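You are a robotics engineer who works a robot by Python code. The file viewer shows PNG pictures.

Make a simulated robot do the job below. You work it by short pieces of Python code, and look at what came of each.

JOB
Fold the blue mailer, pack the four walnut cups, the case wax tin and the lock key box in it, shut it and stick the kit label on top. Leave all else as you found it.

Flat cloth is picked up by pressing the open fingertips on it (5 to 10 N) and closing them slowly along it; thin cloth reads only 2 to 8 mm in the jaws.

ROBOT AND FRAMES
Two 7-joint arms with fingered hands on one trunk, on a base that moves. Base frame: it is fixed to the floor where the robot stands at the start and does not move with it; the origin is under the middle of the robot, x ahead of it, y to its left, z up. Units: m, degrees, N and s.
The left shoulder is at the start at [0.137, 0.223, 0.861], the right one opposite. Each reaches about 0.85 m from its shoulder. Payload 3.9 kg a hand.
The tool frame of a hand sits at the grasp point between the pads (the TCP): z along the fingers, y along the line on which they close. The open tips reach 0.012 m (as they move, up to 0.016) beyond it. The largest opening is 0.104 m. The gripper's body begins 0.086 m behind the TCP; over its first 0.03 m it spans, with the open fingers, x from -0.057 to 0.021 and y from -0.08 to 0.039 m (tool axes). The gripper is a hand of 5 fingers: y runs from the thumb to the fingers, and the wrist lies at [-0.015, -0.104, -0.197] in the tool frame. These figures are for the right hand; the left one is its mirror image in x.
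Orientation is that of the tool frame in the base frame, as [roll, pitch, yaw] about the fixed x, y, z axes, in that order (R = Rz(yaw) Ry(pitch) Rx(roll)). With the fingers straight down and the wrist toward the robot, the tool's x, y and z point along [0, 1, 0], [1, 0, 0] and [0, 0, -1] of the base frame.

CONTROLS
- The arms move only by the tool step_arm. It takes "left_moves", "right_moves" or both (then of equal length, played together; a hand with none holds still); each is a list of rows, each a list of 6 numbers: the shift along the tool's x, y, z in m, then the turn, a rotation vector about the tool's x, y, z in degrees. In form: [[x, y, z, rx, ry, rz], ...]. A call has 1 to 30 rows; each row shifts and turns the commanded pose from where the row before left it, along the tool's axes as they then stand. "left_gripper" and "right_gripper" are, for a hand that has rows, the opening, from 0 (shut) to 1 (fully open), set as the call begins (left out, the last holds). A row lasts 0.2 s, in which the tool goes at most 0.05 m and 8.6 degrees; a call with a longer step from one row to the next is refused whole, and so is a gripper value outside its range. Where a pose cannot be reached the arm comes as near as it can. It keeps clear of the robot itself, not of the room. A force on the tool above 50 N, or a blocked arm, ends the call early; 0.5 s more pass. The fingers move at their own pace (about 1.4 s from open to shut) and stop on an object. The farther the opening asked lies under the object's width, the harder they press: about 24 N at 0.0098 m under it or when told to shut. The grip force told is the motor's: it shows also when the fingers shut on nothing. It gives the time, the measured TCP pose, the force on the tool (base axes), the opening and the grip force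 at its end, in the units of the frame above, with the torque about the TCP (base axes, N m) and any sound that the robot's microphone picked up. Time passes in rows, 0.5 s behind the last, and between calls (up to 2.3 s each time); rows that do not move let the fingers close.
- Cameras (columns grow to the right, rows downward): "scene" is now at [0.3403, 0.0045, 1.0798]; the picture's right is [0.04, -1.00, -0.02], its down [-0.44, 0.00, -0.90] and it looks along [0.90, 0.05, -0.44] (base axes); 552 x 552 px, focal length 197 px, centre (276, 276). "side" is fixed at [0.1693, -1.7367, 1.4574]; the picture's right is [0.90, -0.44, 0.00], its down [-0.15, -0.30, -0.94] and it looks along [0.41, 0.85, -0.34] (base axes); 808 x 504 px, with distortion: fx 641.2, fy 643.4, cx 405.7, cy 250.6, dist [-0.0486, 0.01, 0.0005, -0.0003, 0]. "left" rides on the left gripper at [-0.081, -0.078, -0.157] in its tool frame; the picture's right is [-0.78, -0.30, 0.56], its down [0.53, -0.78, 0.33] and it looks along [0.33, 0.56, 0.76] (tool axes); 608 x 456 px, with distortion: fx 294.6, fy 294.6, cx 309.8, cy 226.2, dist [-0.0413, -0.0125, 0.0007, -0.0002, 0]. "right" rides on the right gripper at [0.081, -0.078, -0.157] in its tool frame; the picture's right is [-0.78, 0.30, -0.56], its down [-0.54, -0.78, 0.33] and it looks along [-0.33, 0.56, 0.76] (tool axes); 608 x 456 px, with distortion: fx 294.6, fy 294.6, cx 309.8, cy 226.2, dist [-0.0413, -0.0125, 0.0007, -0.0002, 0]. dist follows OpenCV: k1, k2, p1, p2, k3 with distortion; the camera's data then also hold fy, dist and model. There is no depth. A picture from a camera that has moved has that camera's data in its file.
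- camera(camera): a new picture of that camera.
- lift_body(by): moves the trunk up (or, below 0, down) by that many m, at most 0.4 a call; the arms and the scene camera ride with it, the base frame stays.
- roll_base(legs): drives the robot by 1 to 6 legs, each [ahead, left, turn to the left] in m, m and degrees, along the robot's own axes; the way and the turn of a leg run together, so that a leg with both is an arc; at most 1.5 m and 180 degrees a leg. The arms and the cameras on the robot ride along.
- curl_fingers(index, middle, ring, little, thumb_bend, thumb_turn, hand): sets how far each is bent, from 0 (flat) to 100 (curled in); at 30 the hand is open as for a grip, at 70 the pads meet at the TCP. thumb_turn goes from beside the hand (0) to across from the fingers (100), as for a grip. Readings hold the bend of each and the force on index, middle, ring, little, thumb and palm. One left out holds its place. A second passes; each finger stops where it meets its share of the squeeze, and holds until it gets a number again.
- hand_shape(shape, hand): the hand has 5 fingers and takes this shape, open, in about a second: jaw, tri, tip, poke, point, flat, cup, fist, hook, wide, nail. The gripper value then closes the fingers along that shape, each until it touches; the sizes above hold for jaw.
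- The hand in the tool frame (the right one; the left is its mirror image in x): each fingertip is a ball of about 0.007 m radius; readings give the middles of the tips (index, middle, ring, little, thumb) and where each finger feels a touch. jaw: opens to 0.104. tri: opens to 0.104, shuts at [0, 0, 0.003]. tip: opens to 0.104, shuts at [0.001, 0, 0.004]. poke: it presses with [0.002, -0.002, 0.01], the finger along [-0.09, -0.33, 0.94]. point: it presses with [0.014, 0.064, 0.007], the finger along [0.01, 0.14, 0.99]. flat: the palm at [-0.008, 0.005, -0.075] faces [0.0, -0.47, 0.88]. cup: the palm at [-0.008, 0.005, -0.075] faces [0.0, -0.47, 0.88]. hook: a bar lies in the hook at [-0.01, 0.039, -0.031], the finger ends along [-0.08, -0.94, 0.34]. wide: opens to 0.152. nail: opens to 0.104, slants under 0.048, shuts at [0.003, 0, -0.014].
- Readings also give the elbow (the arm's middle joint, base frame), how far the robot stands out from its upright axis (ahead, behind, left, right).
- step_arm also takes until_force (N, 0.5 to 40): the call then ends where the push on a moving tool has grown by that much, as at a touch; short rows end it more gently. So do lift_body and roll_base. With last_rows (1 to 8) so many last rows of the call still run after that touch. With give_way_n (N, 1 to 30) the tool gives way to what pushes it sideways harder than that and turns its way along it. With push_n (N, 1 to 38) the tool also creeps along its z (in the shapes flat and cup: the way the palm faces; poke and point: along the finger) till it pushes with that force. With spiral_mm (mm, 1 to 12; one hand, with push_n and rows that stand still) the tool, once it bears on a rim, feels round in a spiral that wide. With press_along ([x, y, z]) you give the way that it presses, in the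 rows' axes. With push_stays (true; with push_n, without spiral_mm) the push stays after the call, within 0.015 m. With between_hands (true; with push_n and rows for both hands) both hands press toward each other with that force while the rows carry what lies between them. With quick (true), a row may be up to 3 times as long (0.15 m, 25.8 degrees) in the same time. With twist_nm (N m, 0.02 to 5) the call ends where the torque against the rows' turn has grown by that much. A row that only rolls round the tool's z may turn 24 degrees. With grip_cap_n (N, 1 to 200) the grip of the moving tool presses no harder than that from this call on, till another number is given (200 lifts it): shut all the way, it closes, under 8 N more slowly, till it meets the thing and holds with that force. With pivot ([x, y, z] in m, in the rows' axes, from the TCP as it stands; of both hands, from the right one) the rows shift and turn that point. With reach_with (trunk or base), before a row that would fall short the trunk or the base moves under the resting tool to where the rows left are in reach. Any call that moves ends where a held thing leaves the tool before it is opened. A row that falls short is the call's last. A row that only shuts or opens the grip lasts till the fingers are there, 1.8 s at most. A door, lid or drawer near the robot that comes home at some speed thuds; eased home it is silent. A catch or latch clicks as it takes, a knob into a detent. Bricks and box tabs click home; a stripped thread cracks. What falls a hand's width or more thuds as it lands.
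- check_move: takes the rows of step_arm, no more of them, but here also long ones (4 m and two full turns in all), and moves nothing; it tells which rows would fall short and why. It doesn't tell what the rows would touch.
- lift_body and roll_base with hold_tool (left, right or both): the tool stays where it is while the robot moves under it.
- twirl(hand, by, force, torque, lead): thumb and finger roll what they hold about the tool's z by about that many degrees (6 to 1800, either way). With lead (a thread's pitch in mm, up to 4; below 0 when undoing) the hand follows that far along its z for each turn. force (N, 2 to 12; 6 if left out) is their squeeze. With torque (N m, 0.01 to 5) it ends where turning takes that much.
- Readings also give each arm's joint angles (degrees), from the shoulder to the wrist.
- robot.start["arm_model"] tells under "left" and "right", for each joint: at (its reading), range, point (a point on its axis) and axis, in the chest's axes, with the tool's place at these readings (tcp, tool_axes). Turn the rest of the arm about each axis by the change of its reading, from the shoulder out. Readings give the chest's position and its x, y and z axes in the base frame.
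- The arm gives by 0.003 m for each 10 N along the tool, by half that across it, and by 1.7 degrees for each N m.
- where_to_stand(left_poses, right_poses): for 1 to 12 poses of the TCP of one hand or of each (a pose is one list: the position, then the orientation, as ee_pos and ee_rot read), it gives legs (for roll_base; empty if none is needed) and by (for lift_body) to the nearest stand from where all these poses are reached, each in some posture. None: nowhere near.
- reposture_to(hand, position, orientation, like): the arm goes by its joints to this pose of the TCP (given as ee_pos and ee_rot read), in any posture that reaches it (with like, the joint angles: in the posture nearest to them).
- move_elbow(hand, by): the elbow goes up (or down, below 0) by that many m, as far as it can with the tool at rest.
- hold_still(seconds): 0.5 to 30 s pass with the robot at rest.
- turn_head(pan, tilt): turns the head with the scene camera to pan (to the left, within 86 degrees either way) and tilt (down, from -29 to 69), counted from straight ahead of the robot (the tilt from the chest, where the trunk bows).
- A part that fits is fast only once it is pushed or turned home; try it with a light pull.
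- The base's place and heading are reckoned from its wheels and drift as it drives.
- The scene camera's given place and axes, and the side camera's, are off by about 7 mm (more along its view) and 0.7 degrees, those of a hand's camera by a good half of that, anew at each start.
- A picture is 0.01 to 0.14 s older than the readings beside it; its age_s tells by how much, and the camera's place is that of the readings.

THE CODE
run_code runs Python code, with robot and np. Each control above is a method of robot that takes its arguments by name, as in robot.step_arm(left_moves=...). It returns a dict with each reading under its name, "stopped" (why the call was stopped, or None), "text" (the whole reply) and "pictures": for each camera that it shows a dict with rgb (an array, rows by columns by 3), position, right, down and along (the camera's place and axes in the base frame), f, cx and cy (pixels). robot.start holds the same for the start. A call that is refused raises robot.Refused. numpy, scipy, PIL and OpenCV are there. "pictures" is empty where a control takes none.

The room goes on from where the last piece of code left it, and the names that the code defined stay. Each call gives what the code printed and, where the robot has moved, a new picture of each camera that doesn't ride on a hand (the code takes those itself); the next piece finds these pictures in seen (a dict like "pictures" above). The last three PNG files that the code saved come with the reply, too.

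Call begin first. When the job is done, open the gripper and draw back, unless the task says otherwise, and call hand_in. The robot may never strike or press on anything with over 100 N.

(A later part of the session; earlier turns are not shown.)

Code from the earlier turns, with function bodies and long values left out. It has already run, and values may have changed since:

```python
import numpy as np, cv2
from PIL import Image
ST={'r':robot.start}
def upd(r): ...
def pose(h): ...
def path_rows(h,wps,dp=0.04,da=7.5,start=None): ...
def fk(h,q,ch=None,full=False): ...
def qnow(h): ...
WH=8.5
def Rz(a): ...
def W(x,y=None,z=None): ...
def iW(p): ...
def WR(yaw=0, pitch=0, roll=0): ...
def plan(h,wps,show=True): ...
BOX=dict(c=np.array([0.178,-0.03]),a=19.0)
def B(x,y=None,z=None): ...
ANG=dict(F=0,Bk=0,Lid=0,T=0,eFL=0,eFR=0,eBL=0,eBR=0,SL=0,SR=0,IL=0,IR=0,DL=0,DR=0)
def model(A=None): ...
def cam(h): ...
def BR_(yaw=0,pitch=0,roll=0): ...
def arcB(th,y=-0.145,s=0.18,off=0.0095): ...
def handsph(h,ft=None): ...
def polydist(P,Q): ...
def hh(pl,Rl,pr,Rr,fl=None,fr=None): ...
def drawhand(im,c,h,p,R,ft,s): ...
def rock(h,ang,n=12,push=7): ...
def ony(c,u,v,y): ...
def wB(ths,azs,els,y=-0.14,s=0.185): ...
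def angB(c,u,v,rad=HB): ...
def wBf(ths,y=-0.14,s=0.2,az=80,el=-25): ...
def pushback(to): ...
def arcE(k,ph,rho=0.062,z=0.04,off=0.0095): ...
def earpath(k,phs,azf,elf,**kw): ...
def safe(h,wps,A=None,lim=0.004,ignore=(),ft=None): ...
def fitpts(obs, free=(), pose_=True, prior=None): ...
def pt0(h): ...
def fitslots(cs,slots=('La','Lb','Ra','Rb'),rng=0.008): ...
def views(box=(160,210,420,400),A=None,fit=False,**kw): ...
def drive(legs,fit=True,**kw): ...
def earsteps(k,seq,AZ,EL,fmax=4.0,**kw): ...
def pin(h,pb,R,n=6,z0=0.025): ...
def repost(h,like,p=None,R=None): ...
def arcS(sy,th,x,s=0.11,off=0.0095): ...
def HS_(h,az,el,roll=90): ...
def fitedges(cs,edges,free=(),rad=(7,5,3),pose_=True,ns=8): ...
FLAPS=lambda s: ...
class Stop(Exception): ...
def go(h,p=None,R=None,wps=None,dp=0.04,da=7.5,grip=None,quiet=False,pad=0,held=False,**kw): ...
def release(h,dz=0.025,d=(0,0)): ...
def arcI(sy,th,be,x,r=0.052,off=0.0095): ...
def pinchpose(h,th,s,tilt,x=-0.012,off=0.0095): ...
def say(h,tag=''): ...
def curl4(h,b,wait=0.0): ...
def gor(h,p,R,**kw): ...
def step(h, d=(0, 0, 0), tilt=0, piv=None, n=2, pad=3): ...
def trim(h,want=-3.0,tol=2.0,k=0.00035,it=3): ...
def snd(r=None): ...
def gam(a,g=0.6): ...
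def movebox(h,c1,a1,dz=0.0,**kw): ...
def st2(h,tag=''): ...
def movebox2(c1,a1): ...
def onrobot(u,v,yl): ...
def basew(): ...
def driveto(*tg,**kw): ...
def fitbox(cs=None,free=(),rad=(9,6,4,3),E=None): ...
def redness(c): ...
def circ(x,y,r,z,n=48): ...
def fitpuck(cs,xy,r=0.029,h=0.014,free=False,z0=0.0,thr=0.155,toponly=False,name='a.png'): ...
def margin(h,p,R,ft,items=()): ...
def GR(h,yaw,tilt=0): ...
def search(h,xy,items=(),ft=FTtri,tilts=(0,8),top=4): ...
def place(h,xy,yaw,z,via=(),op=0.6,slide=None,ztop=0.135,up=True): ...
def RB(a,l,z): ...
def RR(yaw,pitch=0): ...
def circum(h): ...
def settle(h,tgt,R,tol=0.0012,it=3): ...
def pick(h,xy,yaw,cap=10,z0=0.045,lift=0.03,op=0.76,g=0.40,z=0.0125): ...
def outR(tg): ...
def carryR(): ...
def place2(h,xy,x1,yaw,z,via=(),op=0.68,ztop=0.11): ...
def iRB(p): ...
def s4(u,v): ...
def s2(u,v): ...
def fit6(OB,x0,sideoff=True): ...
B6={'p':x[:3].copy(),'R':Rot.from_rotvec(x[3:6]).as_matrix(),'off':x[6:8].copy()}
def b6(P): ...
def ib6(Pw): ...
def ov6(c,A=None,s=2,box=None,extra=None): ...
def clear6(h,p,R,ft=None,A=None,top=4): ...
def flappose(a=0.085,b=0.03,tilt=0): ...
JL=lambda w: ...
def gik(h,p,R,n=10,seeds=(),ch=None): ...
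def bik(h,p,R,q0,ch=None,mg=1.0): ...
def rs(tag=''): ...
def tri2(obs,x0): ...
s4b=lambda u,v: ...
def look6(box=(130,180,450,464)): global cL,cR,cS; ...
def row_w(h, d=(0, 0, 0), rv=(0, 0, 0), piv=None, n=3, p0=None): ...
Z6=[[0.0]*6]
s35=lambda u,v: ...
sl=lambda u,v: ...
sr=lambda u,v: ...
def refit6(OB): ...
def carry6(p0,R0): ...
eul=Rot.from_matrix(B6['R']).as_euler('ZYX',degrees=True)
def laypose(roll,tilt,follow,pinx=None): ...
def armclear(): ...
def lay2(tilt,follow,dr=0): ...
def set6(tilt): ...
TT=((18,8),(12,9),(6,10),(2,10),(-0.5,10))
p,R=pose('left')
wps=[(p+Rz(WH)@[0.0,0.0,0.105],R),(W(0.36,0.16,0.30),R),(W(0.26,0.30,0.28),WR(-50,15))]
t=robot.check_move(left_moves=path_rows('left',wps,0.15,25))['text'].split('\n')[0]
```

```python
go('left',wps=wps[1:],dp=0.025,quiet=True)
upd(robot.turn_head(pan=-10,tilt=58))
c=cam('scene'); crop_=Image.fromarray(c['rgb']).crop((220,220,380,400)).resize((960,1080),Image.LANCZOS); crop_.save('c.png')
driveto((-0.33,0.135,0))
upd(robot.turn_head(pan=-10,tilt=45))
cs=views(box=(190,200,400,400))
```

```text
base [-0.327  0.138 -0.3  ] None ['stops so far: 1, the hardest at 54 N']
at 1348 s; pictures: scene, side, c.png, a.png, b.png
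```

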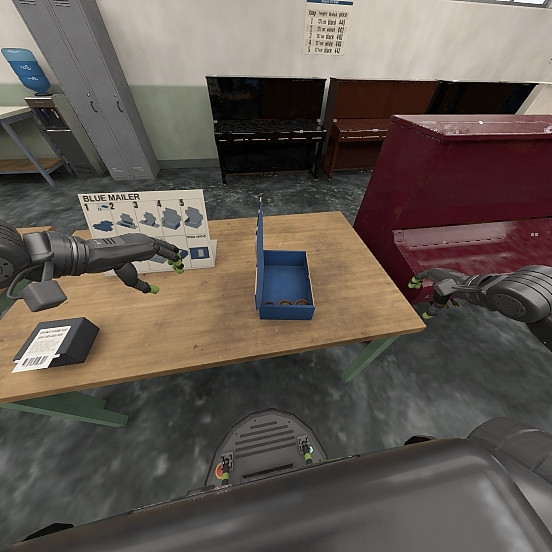

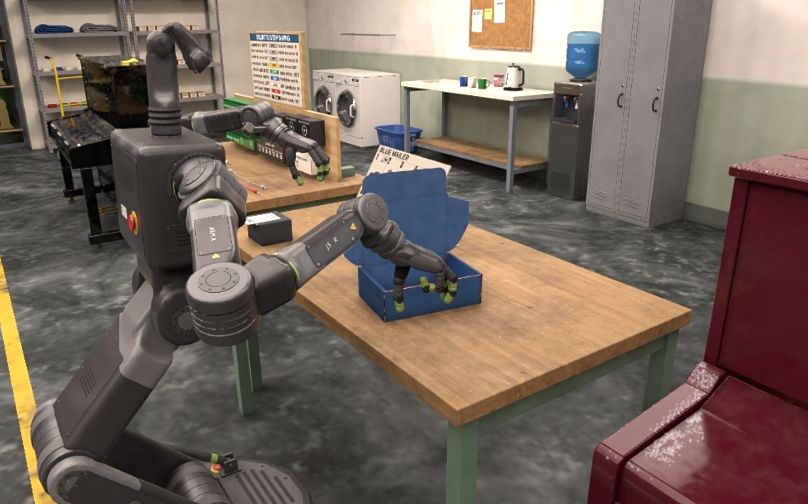

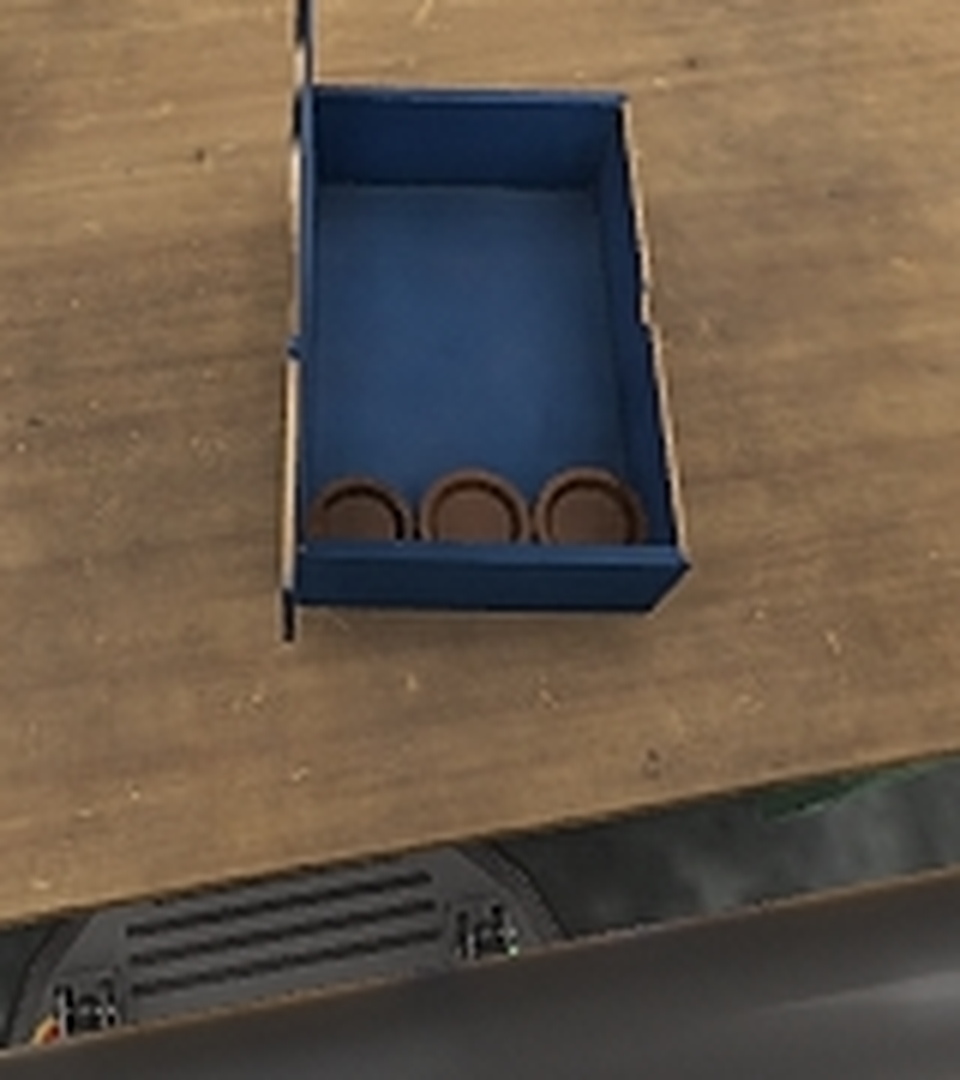

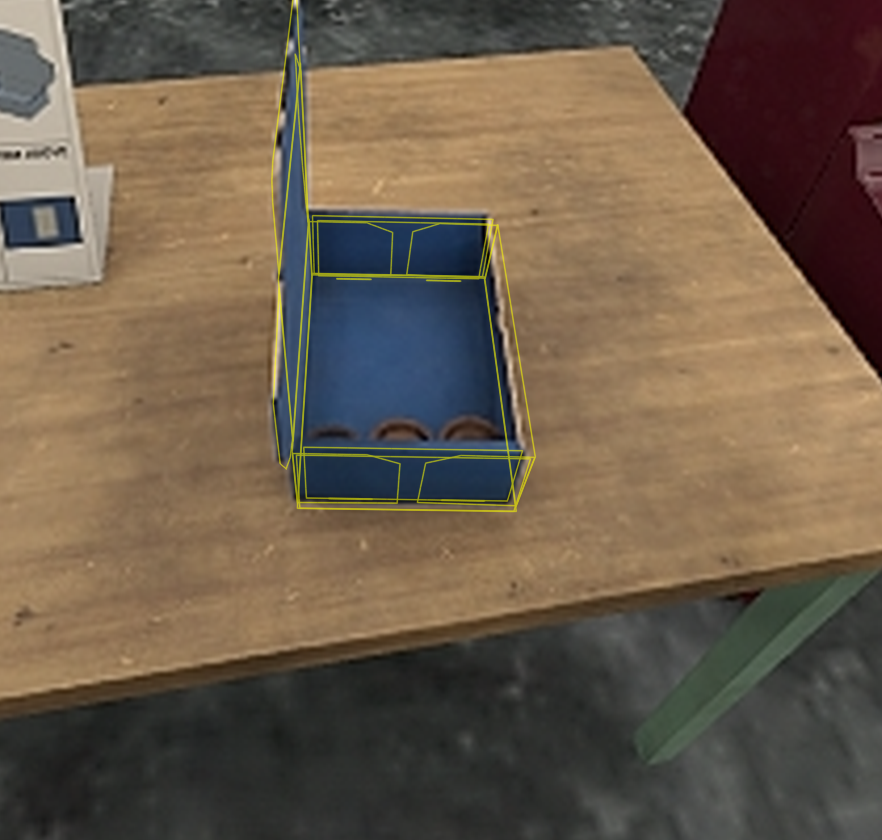

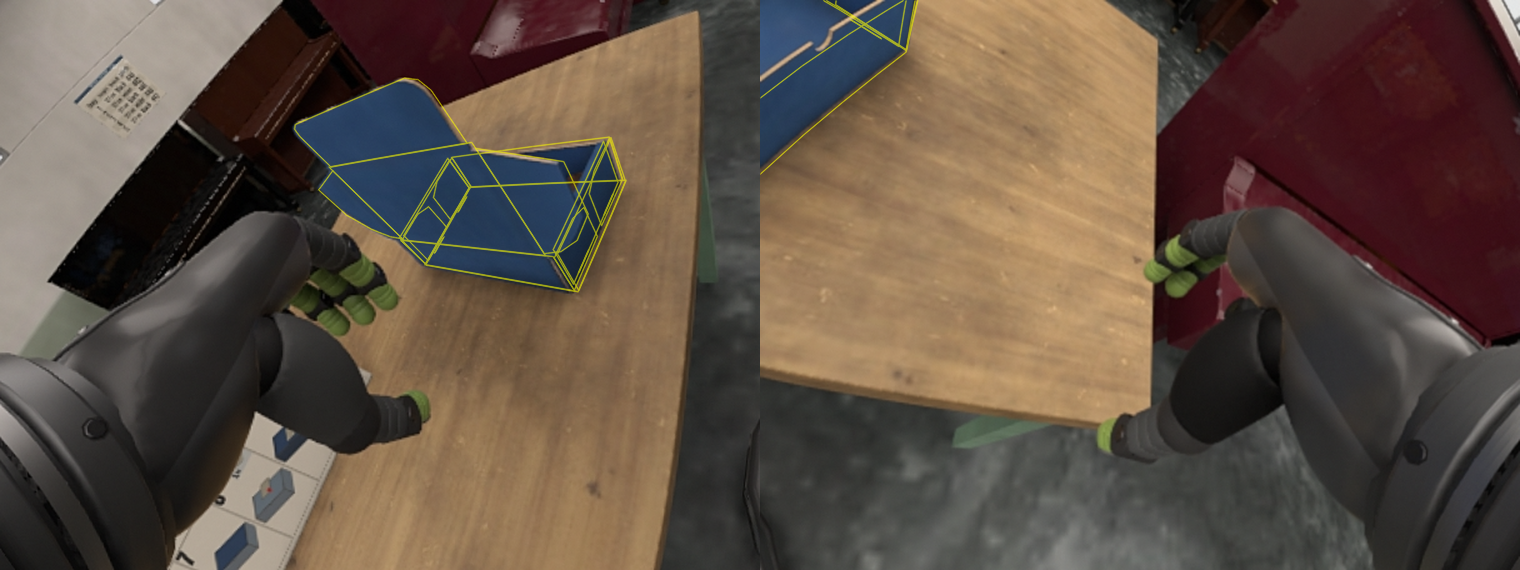

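```python
ANG['F']=90; ANG['DR']=-5
fitbox(cs,free=('Lid','DR','DL'))
upd(robot.hand_shape(shape='jaw',hand='right'))
R=BR_(0,0); wps=[(W(0.10,-0.24,0.19),WR(30,0)),(B(-0.088,0.02,0.15),R)]
t=robot.check_move(right_moves=path_rows('right',wps,0.15,25))['text'].split('\n')[0]; print(t); plan('right',wps)
assert safe('right',wps,lim=0.02) and 'every' in t
go('right',wps=wps,dp=0.025,grip=0.4,quiet=True,pad=2); rs()
cs=views(box=(190,200,400,400)); Image.fromarray(gam(cs[2]['rgb']) if False else cs[2]['rgb']).resize((1216,912),Image.LANCZOS).save('c.png')
```

```text
edges {'c': array([ 0.2246, -0.008 ]), 'a': 79.78199615602146} {'Lid': 1.5, 'DR': -1.9, 'DL': 0.5} 133 0.86
every row is in reach
 q [-49.  96.  50. 110.  97. -50.  -7.] err 0.000 elbow [-0.267 -0.411  0.401] wrist [ 0.017 -0.305  0.387]
 q [-60. 136.  43.  88. 146. -44. -69.] err 0.033 elbow [-0.089 -0.307  0.48 ] wrist [ 0.161 -0.184  0.361]
 t 1352.9 R [ 0.1911 -0.0906  0.1481] [ 0.    0.03 -0.24] [0.0, 0.1, 0.0, 0.0, 0.1, 0.1] L [0.0806 0.2971 0.2778] [ 0.01 -0.25  0.06] [0.1, 0.0, 0.0, 0.0, 0.0, 0.1] ['stops so far: 1, the hardest at 54 N']
at 1353 s; pictures: scene, side, a.png, b.png, c.png
```

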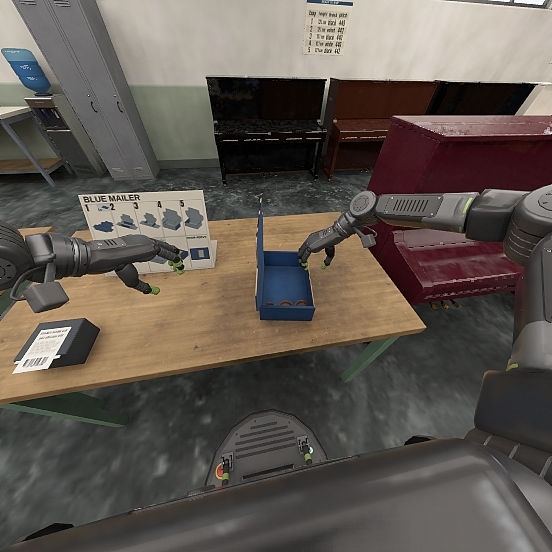

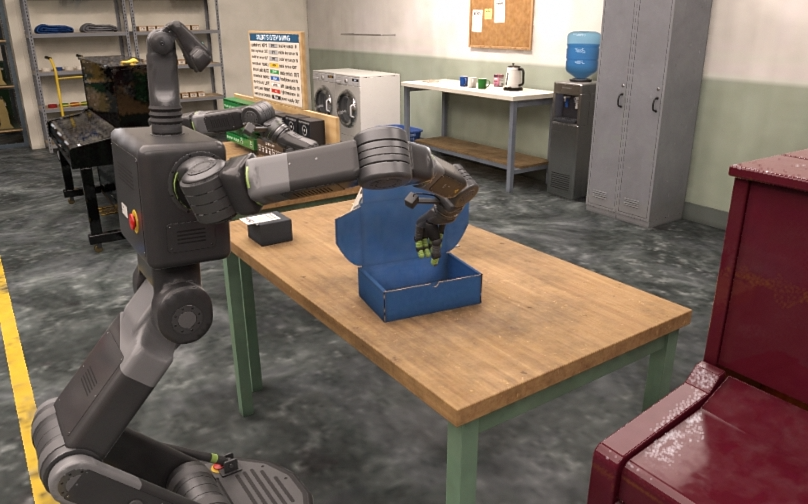

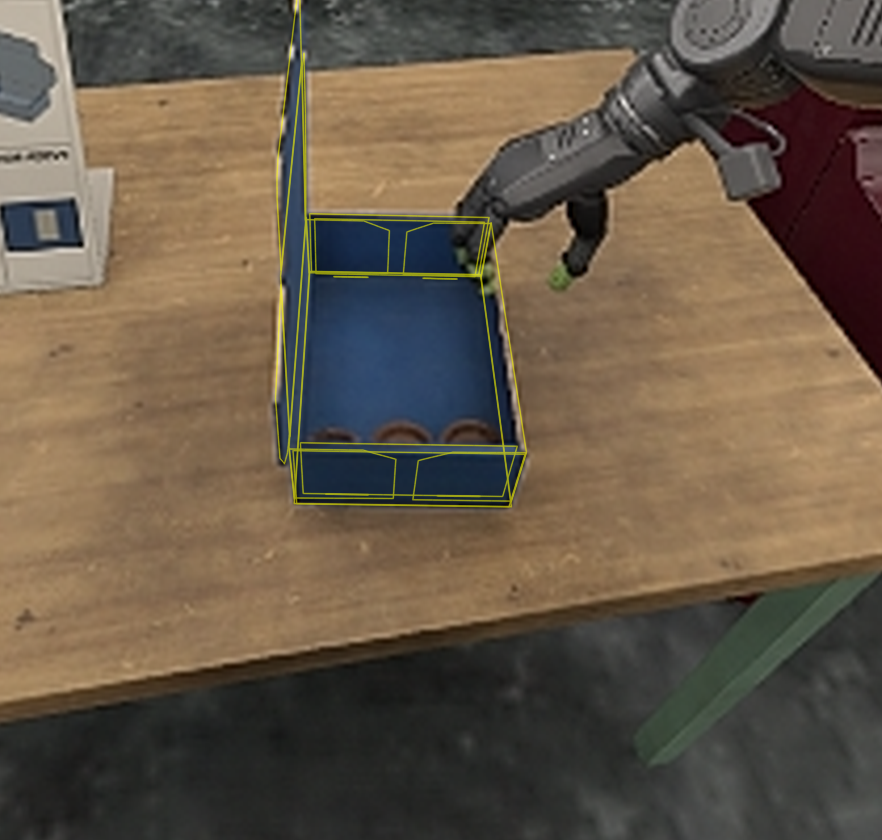

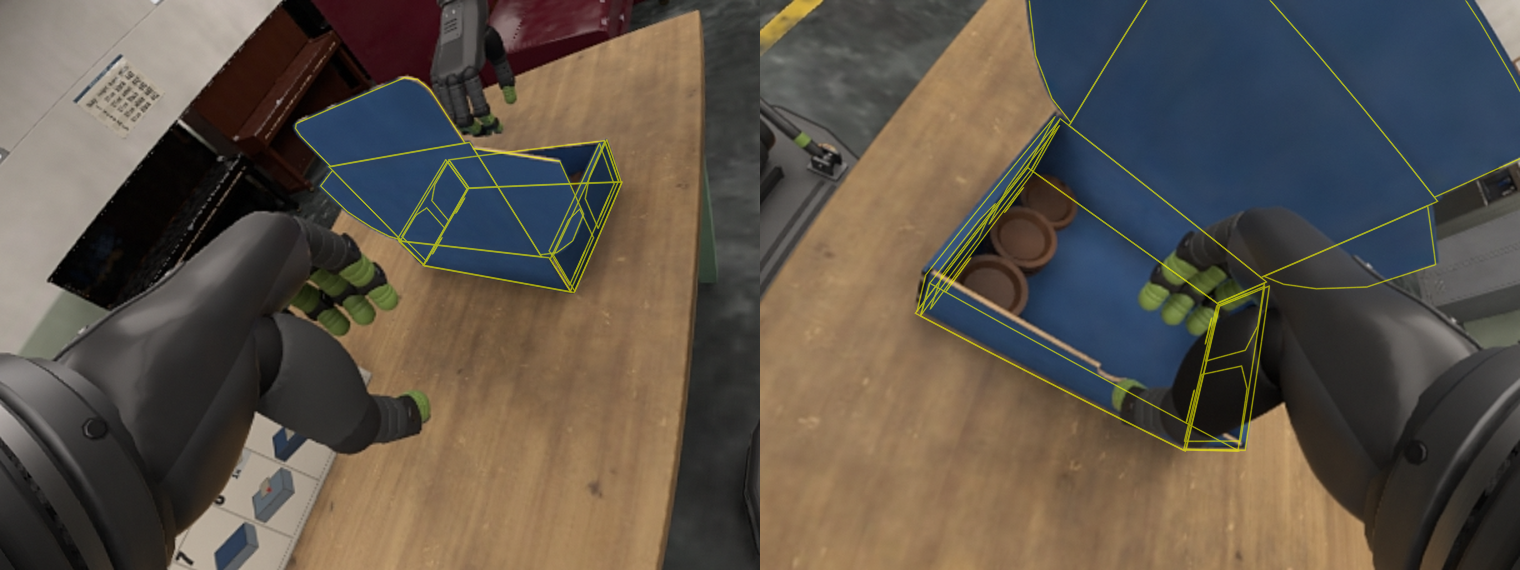

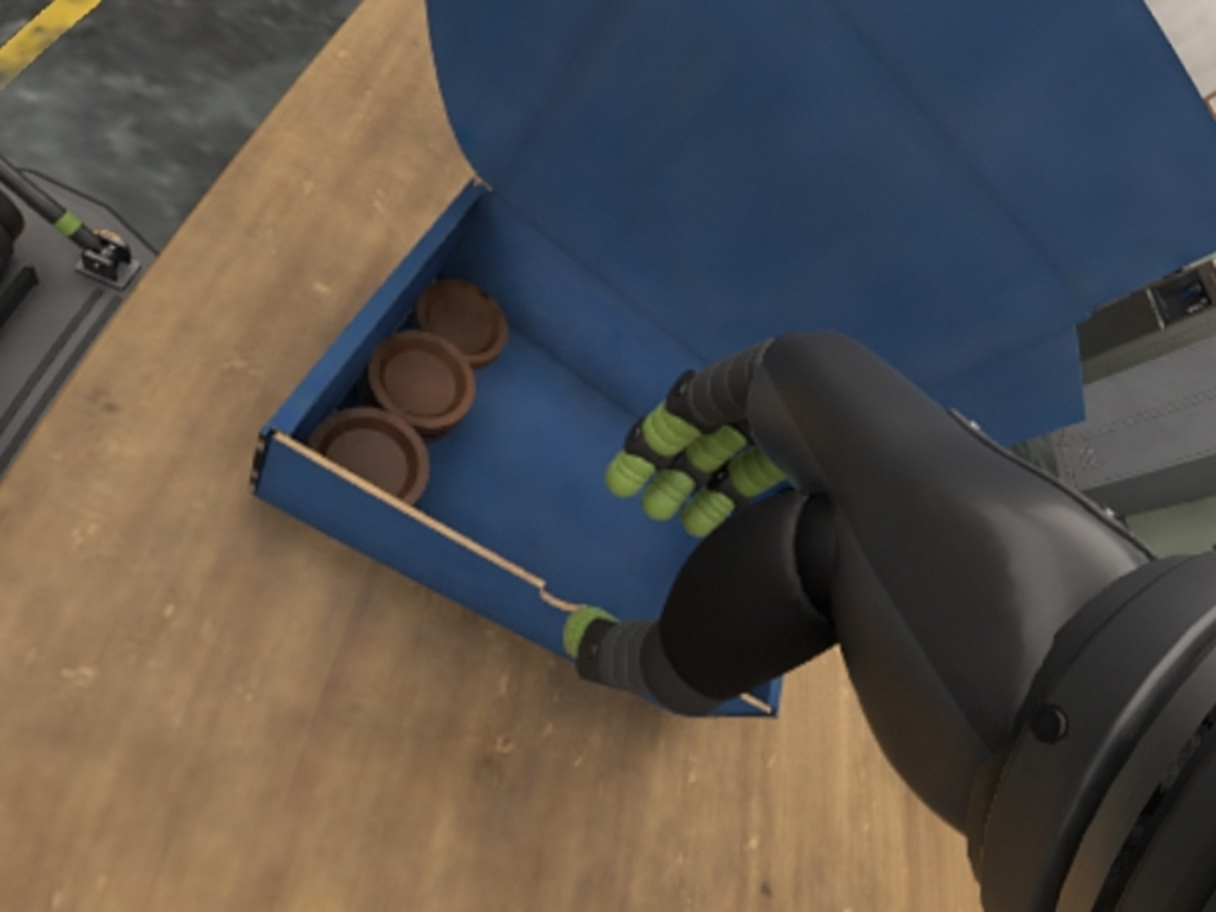

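```python
fitbox(cs,free=('Lid','DR','DL','F'))
c0=np.array(BOX['c']); a0=BOX['a']; COM=np.array([0.015,0.06,0]); PN=np.array([-0.0885,0.042,0.052])
def boxat(s,a1=-3,c1=(0.185,-0.01)):
    a=a0+(a1-a0)*s; m0=np.r_[c0,0]+Rz(a0)@COM; m1=np.r_[c1,0]+Rz(a1)@COM; m=m0+(m1-m0)*s; return m-Rz(a)@COM,a
wp0=[(B(PN[0],PN[1],0.11),BR_(0,0)),(B(*PN),BR_(0,0))]
wp1=[]
for s in np.linspace(0.125,1,8):
    c_,a_=boxat(s); wp1.append((W(c_+Rz(a_)@PN),WR(a_,0)))
print(qnow('right')); plan('right',wp0+wp1)
t=robot.check_move(right_moves=path_rows('right',wp0+wp1,0.15,25))['text'].split('\n')[0]; print(t)
safe('right',wp0)
```

```text
edges {'c': array([ 0.2253, -0.005 ]), 'a': 79.71073121497484} {'Lid': 2.0, 'DR': -0.7, 'DL': 4.1, 'F': 90.0} 135 1.02
[-67.5 135.3  50.1  80.7 147.8 -50.4 -73.5]
 q [-63. 136.  39.  90. 151. -39. -75.] err 0.021 elbow [-0.081 -0.304  0.47 ] wrist [ 0.151 -0.183  0.318]
 q [-63. 137.  32.  95. 151. -28. -77.] err 0.060 elbow [-0.078 -0.3    0.47 ] wrist [ 0.124 -0.177  0.281]
 q [-63. 137.  30.  98. 151. -20. -68.] err 0.035 elbow [-0.078 -0.301  0.47 ] wrist [ 0.11  -0.173  0.269]
 q [-63. 139.  28. 101. 151. -12. -59.] err 0.010 elbow [-0.073 -0.295  0.472] wrist [ 0.094 -0.164  0.255]
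 q [-60. 144.  21. 107. 155.   1. -50.] err 0.000 elbow [-0.064 -0.274  0.49 ] wrist [ 0.069 -0.147  0.249]
 q [-59. 144.  19. 112. 155.  10. -42.] err 0.026 elbow [-0.066 -0.275  0.493] wrist [ 0.043 -0.144  0.242]
 q [-60. 144.  17. 116. 155.  19. -35.] err 0.057 elbow [-0.065 -0.276  0.49 ] wrist [ 0.021 -0.141  0.233]
 q [-61. 144.  16. 119. 155.  27. -28.] err 0.091 elbow [-0.063 -0.276  0.484] wrist [ 0.002 -0.137  0.222]
 q [-61. 144.  15. 122. 155.  31. -21.] err 0.130 elbow [-0.063 -0.276  0.484] wrist [-0.012 -0.135  0.22 ]
 q [-61. 144.  15. 123. 155.  34. -13.] err 0.171 elbow [-0.063 -0.276  0.484] wrist [-0.019 -0.134  0.219]
right hand would fall short: row 2, 3, 6, 7, 8, 9, 10 (row 2: joint 1, 5 at its end (1 is at the shoulder); short by 0.025 m and 0.0 degrees; another posture of the arm reaches the last pose; with reach_with the robot looks for a place from which the rows are in reach)
at 1353 s; pictures: scene, side
```

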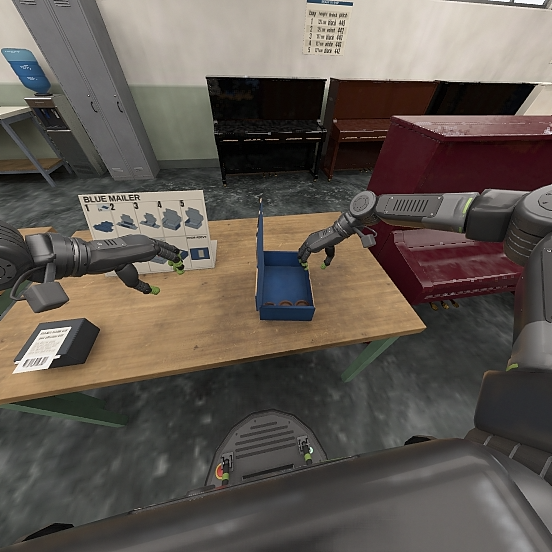

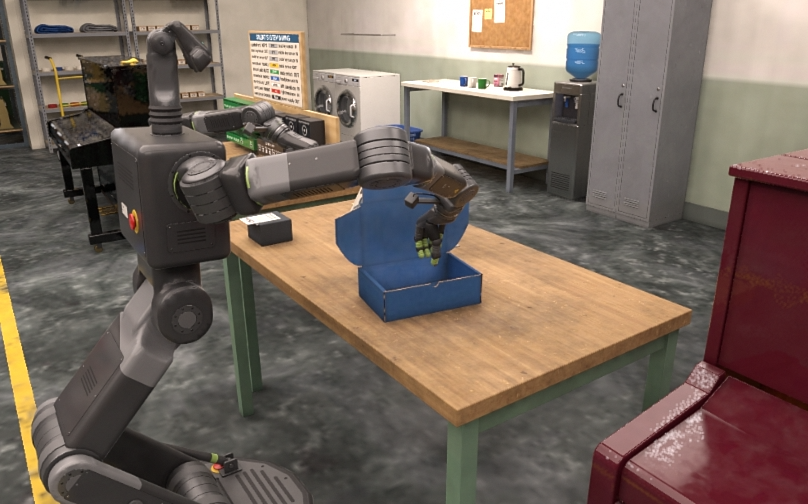

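```python
wps=[(W(0.10,-0.24,0.19),WR(30,0)),(W(0.02,-0.32,0.17),WR(-15,5))]
t=robot.check_move(right_moves=path_rows('right',wps,0.15,25))['text'].split('\n')[0]; print(t); plan('right',wps)
assert safe('right',wps,lim=0.02) and 'every' in t
go('right',wps=wps,dp=0.025,da=5,quiet=True); print(qnow('right'),iW(ST['r']['right_elbow']))
r=upd(robot.move_elbow(hand='right',by=-0.12)); print(qnow('right'),iW(ST['r']['right_elbow']),iW(pose('right')[0]),snd())
```

```text
every row is in reach
 q [-16. 113.   2. 110. 116. -31. -17.] err 0.000 elbow [-0.253 -0.387  0.497] wrist [ 0.017 -0.305  0.387]
 q [-11. 143. -40. 128. 144.  19.  -4.] err 0.017 elbow [-0.237 -0.293  0.626] wrist [-0.106 -0.319  0.354]
[-12.  146.8 -38.  130.7 155.4  20.3 -11.5] [-0.222  -0.2757  0.6376]
[ -9.9 144.4 -37.6 130.7 162.3  19.2 -20.1] [-0.238  -0.284   0.6318] [ 0.0183 -0.3206  0.1729] ['right hand out of reach, approached as far as the arm can: row 1', 'stops so far: 1, the hardest at 54 N']
at 1359 s; pictures: scene, side
```

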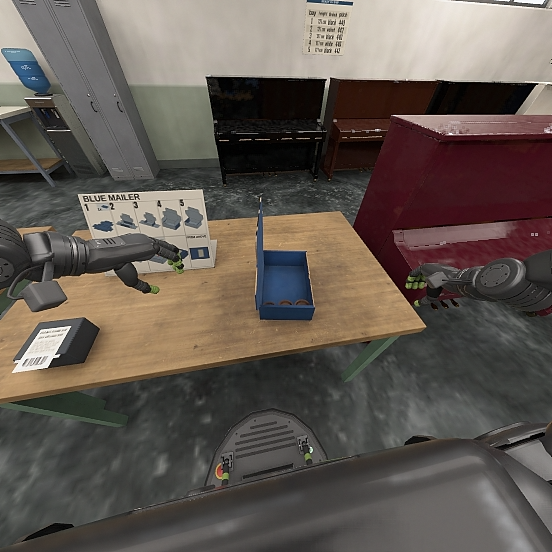

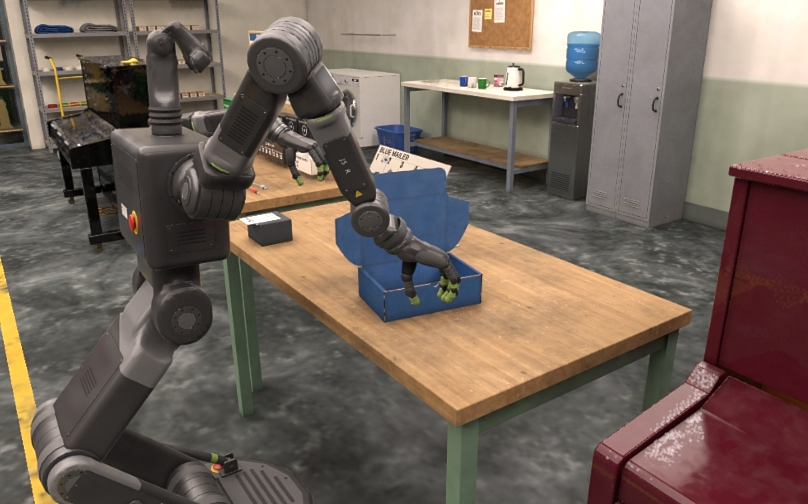

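```python
upd(robot.turn_head(pan=-85,tilt=40)); c1=cam('scene'); upd(robot.turn_head(pan=85,tilt=40)); c2=cam('scene')
Image.fromarray(np.hstack([c2['rgb'],c1['rgb']])).save('a.png'); upd(robot.turn_head(pan=-10,tilt=35))
driveto((-0.88,0.138,0))
print(iW(pose('right')[0]),iW(pose('left')[0]))
```

```text
base [-0.872  0.136  0.   ] None ['stops so far: 1, the hardest at 54 N']
[-0.5235 -0.3156  0.1738] [-0.4657  0.3016  0.2785]
at 1369 s; pictures: scene, side, a.png
```

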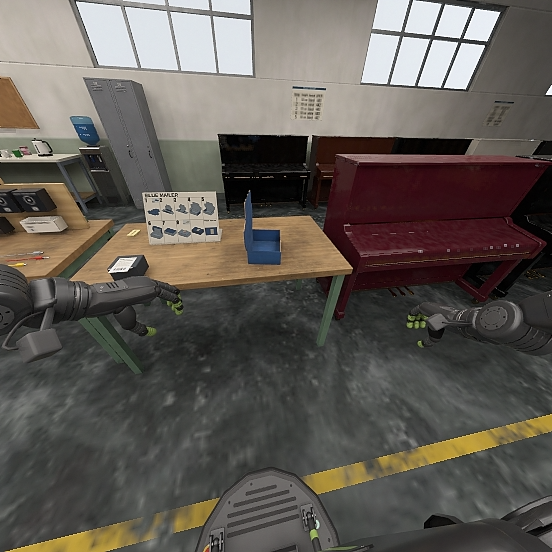

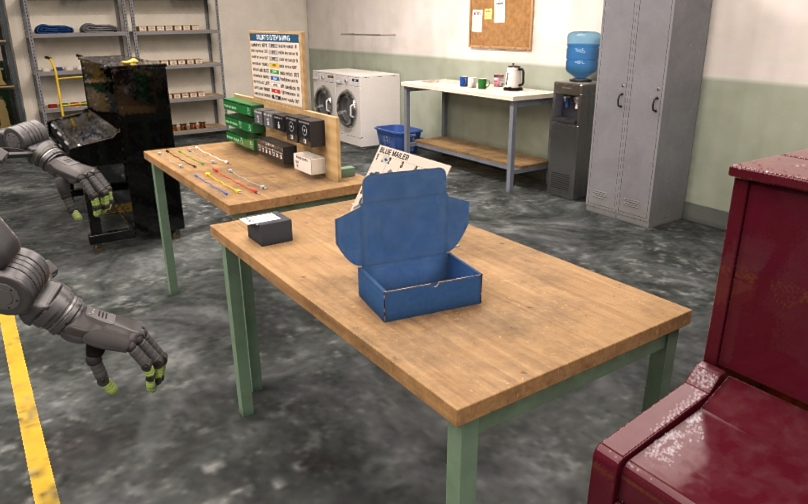

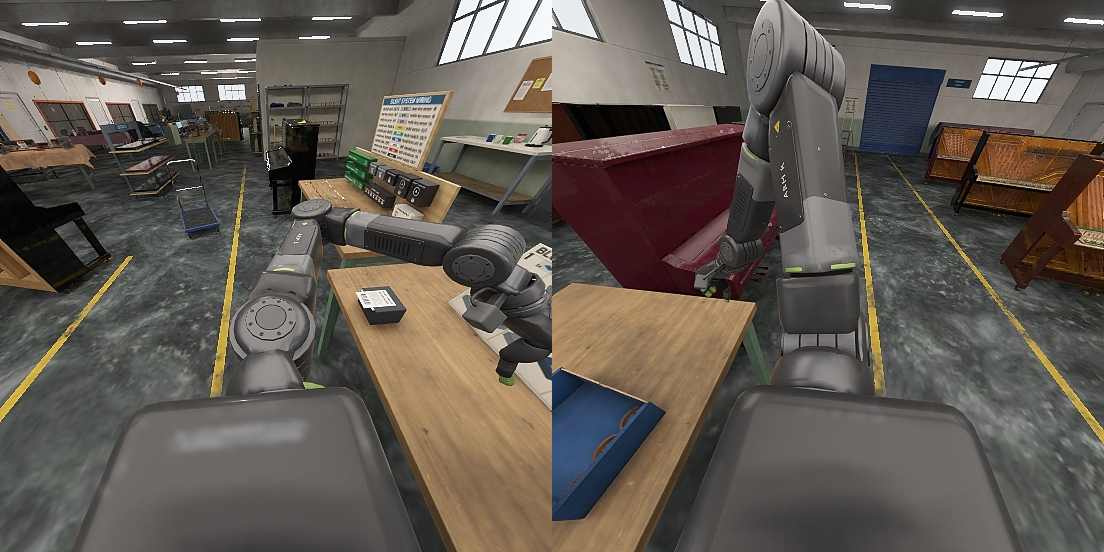

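```python
repost('right',[45,66,-35,100,62,-65,14],RB(0.46,-0.30,0.17),RR(25,0)); print(snd(),iW(ST['r']['right_elbow']),iW(pose('right')[0]))
```

```text
target [ 45.  67. -35. 113.  71. -69.  12.] 0.0
[ 45.6  66.9 -35.2 114.1  70.3 -69.4  12.6] None
['stops so far: 1, the hardest at 54 N'] [-0.7428 -0.3824  0.2925] [-0.4118 -0.1636  0.17  ]
at 1372 s; pictures: scene, side
```

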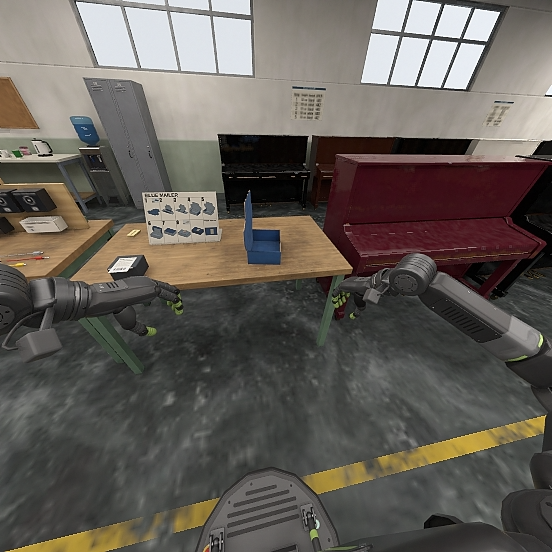

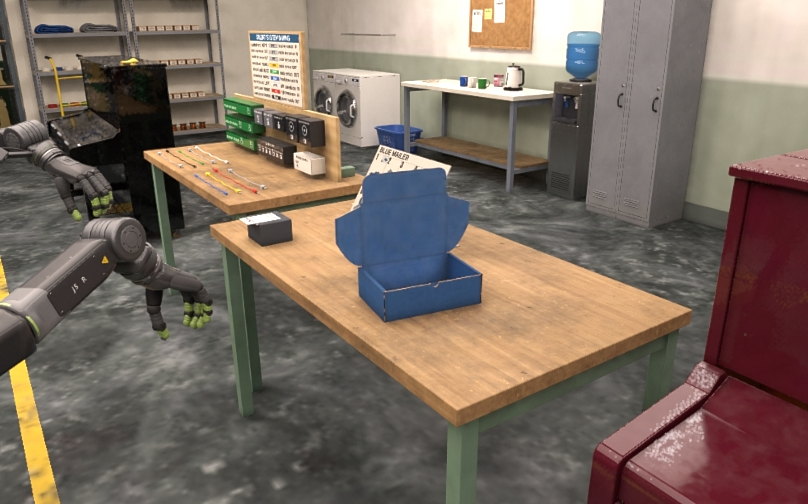

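```python
CARD=np.array([[0.39,0.26,0],[0.39,0.69,0],[0.52,0.69,0.27],[0.52,0.26,0.27]])
def envd(Pw,r,A=None):
    # least distance of spheres (work frame) from the things on the table
    P=(Pw-np.r_[BOX['c'],0])@Rz(BOX['a']); out={}
    out['box']=min((polydist(P,Q)-r).min() for k,Q in model(A).items() if not k.startswith(('slot','e')))
    def bx(lo,hi): return (np.linalg.norm(np.maximum(np.maximum(np.array(lo)-Pw,Pw-np.array(hi)),0),axis=1)-r).min()
    out['card']=min((polydist(Pw,CARD)-r).min(),bx((0.5,0.26,0),(0.6,0.69,0.2)))
    out['disp']=bx((0.01,0.61,0),(0.2,0.73,0.08)); out['table']=bx((-0.012,-0.45,-0.12),(0.76,0.95,0)); out['table2']=bx((-0.05,1.03,-0.1),(0.8,2.3,0.03)); out['piano']=bx((0.1,-2.2,-0.8),(1.0,-0.6,0.5))
    return out
def limbs(h,q=None,p=None,R=None,ft=None):
    q=qnow(h) if q is None else q; p_,R_,pts,_=fk(h,q,full=True); p=p_ if p is None else p; R=R_ if R is None else R
    C,r,nm=handsph(h,ft); A_=np.r_[np.linspace(pts[1],pts[3],6),np.linspace(pts[3],pts[5],7)]
    return iW(np.r_[p+C@R.T,A_]),np.r_[r,[0.06]*6,0.065,[0.048]*6]
def sdrive(*tg,lim=0.03,**kw):
    b0=basew(); S={h:limbs(h,None,*pose(h)) for h in ('left','right')}; cur=b0; worst={}
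    for t in tg:
        t=np.array(t,float); seq=[np.r_[cur[:2]+(t[:2]-cur[:2])*s,cur[2]] for s in np.linspace(0,1,12)]+[np.r_[t[:2],cur[2]+(t[2]-cur[2])*s] for s in np.linspace(0,1,4)]; cur=t
        for b in seq:
            for h,(P,r) in S.items():
                Pw=np.r_[b[:2],0]+(P-np.r_[b0[:2],0])@Rz(b[2]-b0[2]).T
                for k,v in envd(Pw,r).items(): worst[h+'-'+k]=min(worst.get(h+'-'+k,9),v)
    w=sorted(worst.items(),key=lambda t:t[1])[:3]; print('drive clearance',[(k,round(float(v),3)) for k,v in w])
    if w[0][1]<lim: raise Stop('drive too close')
    driveto(*tg,**kw)
go('left',RB(0.42,0.30,0.22),RR(-35,10),quiet=True); print(qnow('left'))
sdrive((-0.33,0.07,0))
upd(robot.turn_head(pan=-5,tilt=45))
cs=fitbox(free=('Lid','DR','DL')); cs=views(box=(190,200,400,400))
```

```text
[ 86.9  86.6 -81.  122.6  90.3 -46.1   1.2]
drive clearance [('right-box', 0.15), ('right-table', 0.159), ('left-table', 0.203)]
base [-0.342  0.068 -0.1  ] None ['stops so far: 1, the hardest at 54 N']
edges {'c': array([ 0.2295, -0.0047]), 'a': 79.66918873138128} {'Lid': 3.4, 'DR': -3.2, 'DL': 1.3} 126 0.61
at 1379 s; pictures: scene, side, a.png, b.png
```

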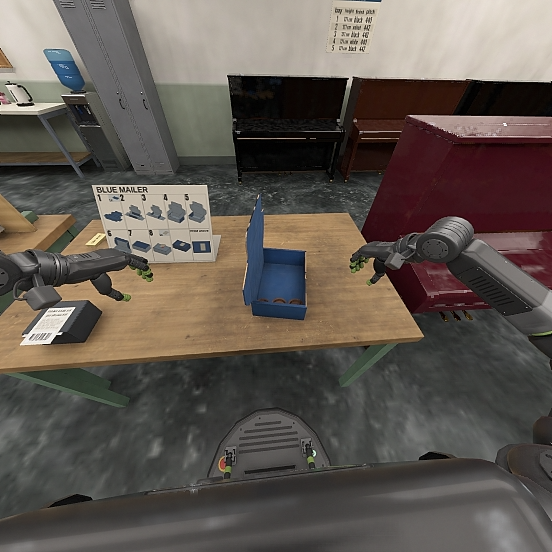

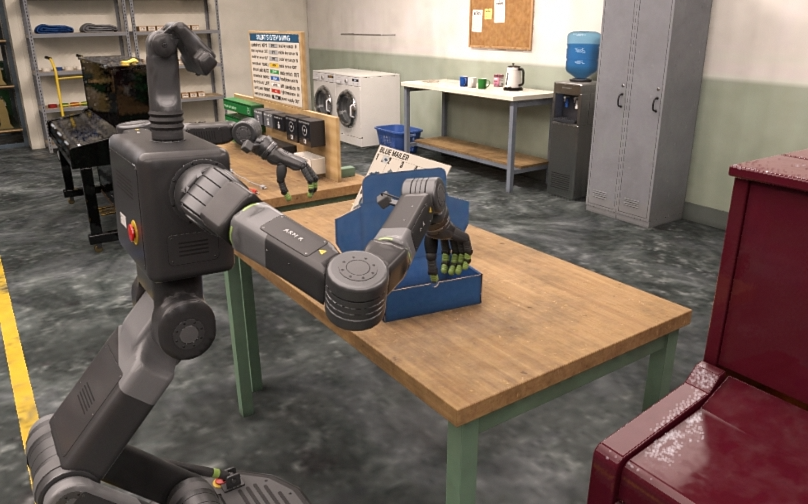

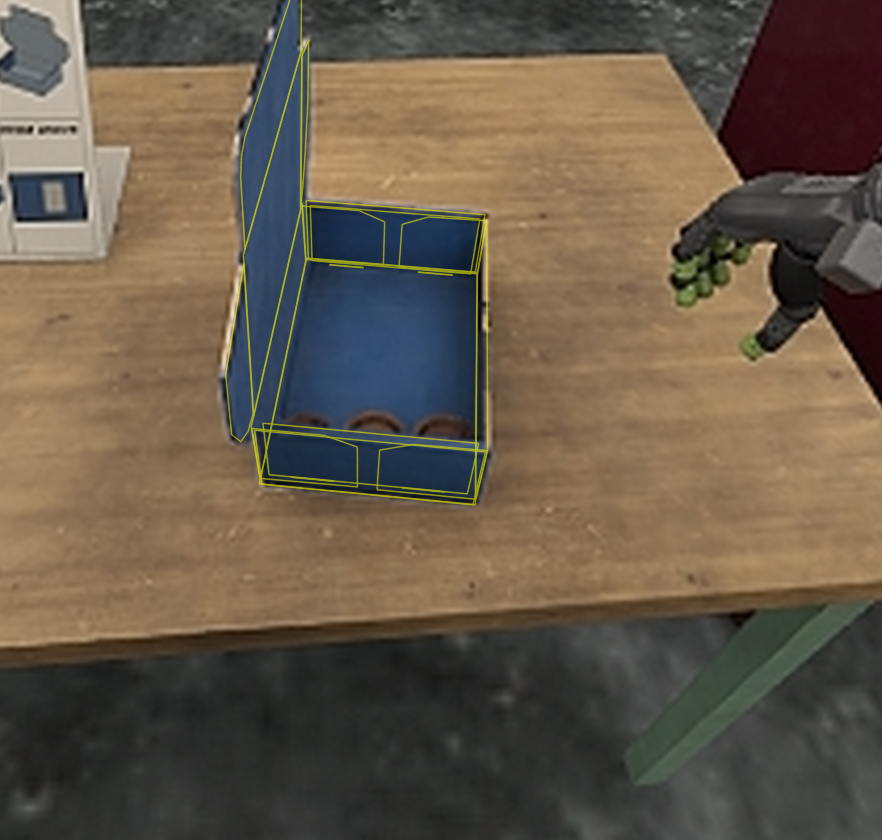

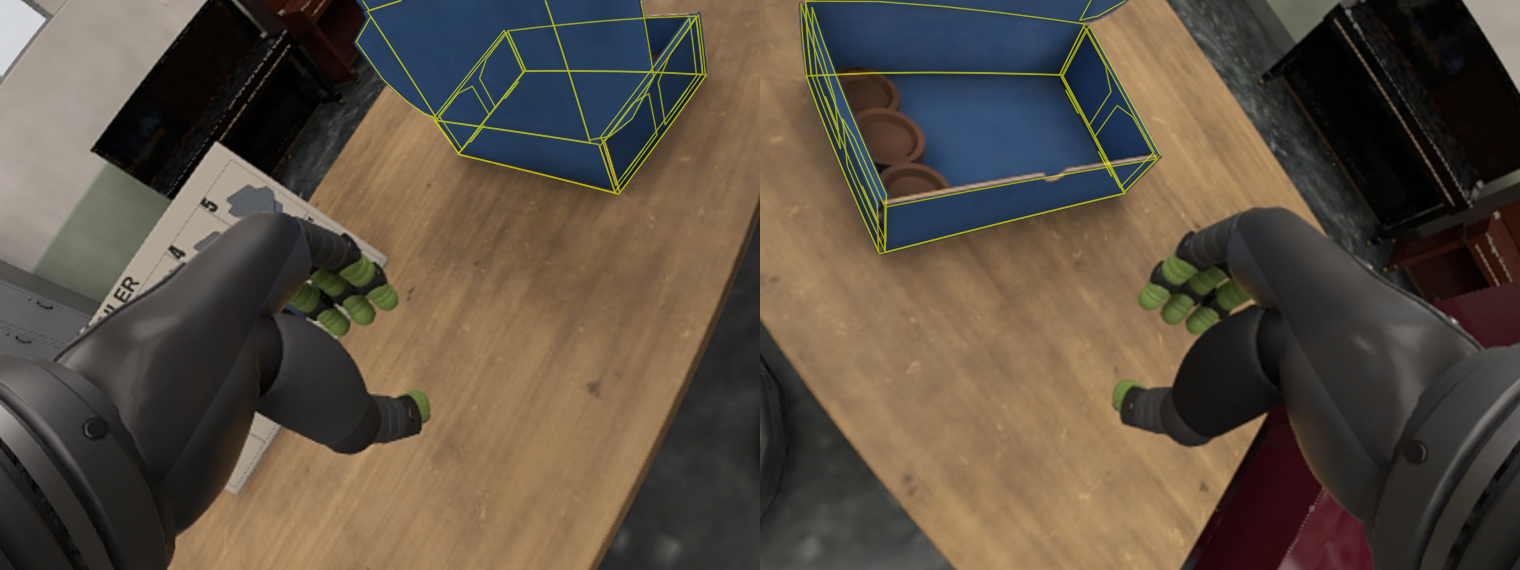

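```python
c0=np.array(BOX['c']); a0=BOX['a']
wp0=[(B(PN[0]-0.02,PN[1],0.15),BR_(-10,0)),(B(PN[0],PN[1],0.11),BR_(0,0)),(B(*PN),BR_(0,0))]
wp1=[]
for s in np.linspace(0.125,1,8):
    c_,a_=boxat(s); wp1.append((W(c_+Rz(a_)@PN),WR(a_,0)))
plan('right',wp0+wp1)
t=robot.check_move(right_moves=path_rows('right',wp0+wp1,0.15,25))['text'].split('\n')[0]; print(t)
assert safe('right',wp0) and 'every' in t
go('right',wps=wp0[:2],dp=0.025,quiet=True)
r=go('right',*wp0[2],dp=0.006,until_force=2,quiet=True); rs('down'); assert not r['stopped']
r=upd(robot.step_arm(right_moves=Z6*6,right_gripper=0.0,grip_cap_n=200)); rs('pinch')
for i,w_ in enumerate(wp1[:4]):
    r=gor('right',*w_,dp=0.008,da=2.5,quiet=True); rs('turn')
c_,a_=boxat(0.5); BOX.update(c=c_[:2],a=a_)
cs=views(box=(190,200,400,400))
```

```text
q [ 59.  41. -45.  91.  85. -79. -33.] err 0.000 elbow [-0.099 -0.357  0.251] wrist [ 0.146 -0.207  0.347]
 q [ 58.  37. -47.  84.  86. -79. -46.] err 0.000 elbow [-0.088 -0.335  0.237] wrist [ 0.168 -0.19   0.307]
 q [ 53.  35. -49.  80.  84. -74. -51.] err 0.000 elbow [-0.099 -0.329  0.216] wrist [ 0.168 -0.19   0.249]
 q [ 50.  39. -49.  90.  78. -68. -35.] err 0.000 elbow [-0.117 -0.346  0.21 ] wrist [ 0.134 -0.182  0.249]
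 q [ 47.  41. -49.  98.  69. -65. -18.] err 0.000 elbow [-0.132 -0.356  0.206] wrist [ 0.102 -0.167  0.249]
 q [ 44.  41. -50. 106.  58. -65.  -1.] err 0.000 elbow [-0.14  -0.357  0.199] wrist [ 0.072 -0.147  0.249]
 q [ 42.  40. -50. 111.  46. -68.  16.] err 0.000 elbow [-0.143 -0.349  0.187] wrist [ 0.045 -0.12   0.249]
 q [ 41.  36. -51. 115.  35. -75.  31.] err 0.000 elbow [-0.14  -0.331  0.173] wrist [ 0.024 -0.088  0.249]
 q [ 40.  30. -53. 116.  25. -83.  43.] err 0.000 elbow [-0.134 -0.304  0.157] wrist [ 0.007 -0.053  0.249]
 q [ 40.  24. -55. 116.  16. -92.  53.] err 0.000 elbow [-0.126 -0.27   0.144] wrist [-0.003 -0.014  0.249]
 q [  40.   17.  -57.  112.    9. -100.   61.] err 0.000 elbow [-0.117 -0.231  0.135] wrist [-0.006  0.027  0.249]
every row is in reach
down t 1384.4 R [ 0.1735 -0.0843  0.0541] [ 0.23  0.88 -0.8 ] [0.0, 0.1, 0.0, 0.1, 0.1, 0.0] L [0.0807 0.3679 0.2179] [-0.33 -0.86 -0.1 ] [0.1, 0.1, 0.1, 0.0, 0.0, 0.0] ['stops so far: 1, the hardest at 54 N']
pinch t 1387.4 R [ 0.1731 -0.0844  0.0537] [-0.22  0.21  0.07] [12.3, 3.8, 2.8, 0.7, 19.8, 0.1] L [0.0807 0.3678 0.2179] [-0.02  0.01 -0.08] [0.0, 0.0, 0.1, 0.1, 0.0, 0.1] ['stops so far: 1, the hardest at 54 N']
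turn t 1388.8 R [ 0.1569 -0.0775  0.0522] [ 0.35 -1.06  3.  ] [11.4, 4.1, 3.2, 2.4, 21.7, 0.0] L [0.0803 0.3678 0.218 ] [ 1.03 -0.56 -0.3 ] [0.0, 0.1, 0.0, 0.1, 0.0, 0.1] ['stops so far: 1, the hardest at 54 N']
turn t 1390.4 R [ 0.1429 -0.0711  0.0529] [ 0.74 -1.12  2.6 ] [12.8, 3.4, 2.8, 3.0, 22.0, 0.0] L [0.0829 0.3691 0.2194] [-0.11 -0.08 -0.1 ] [0.0, 0.0, 0.0, 0.0, 0.0, 0.0] ['stops so far: 1, the hardest at 54 N']
turn t 1392.0 R [ 0.1299 -0.0591  0.0533] [ 0.1  -1.33  3.8 ] [11.3, 3.7, 3.6, 4.6, 23.8, 0.0] L [0.0828 0.3689 0.2195] [-0.41 -0.04  0.3 ] [0.0, 0.0, 0.1, 0.0, 0.1, 0.0] ['stops so far: 1, the hardest at 54 N']
turn t 1393.4 R [ 0.1187 -0.0435  0.0522] [ 0.68 -4.25  7.3 ] [11.2, 3.4, 3.2, 4.6, 23.6, 0.0] L [0.0824 0.3689 0.2196] [ 0.   0.  -0.1] [0.0, 0.0, 0.0, 0.0, 0.1, 0.0] ['stops so far: 1, the hardest at 54 N']
at 1393 s; pictures: scene, side, a.png, b.png
```

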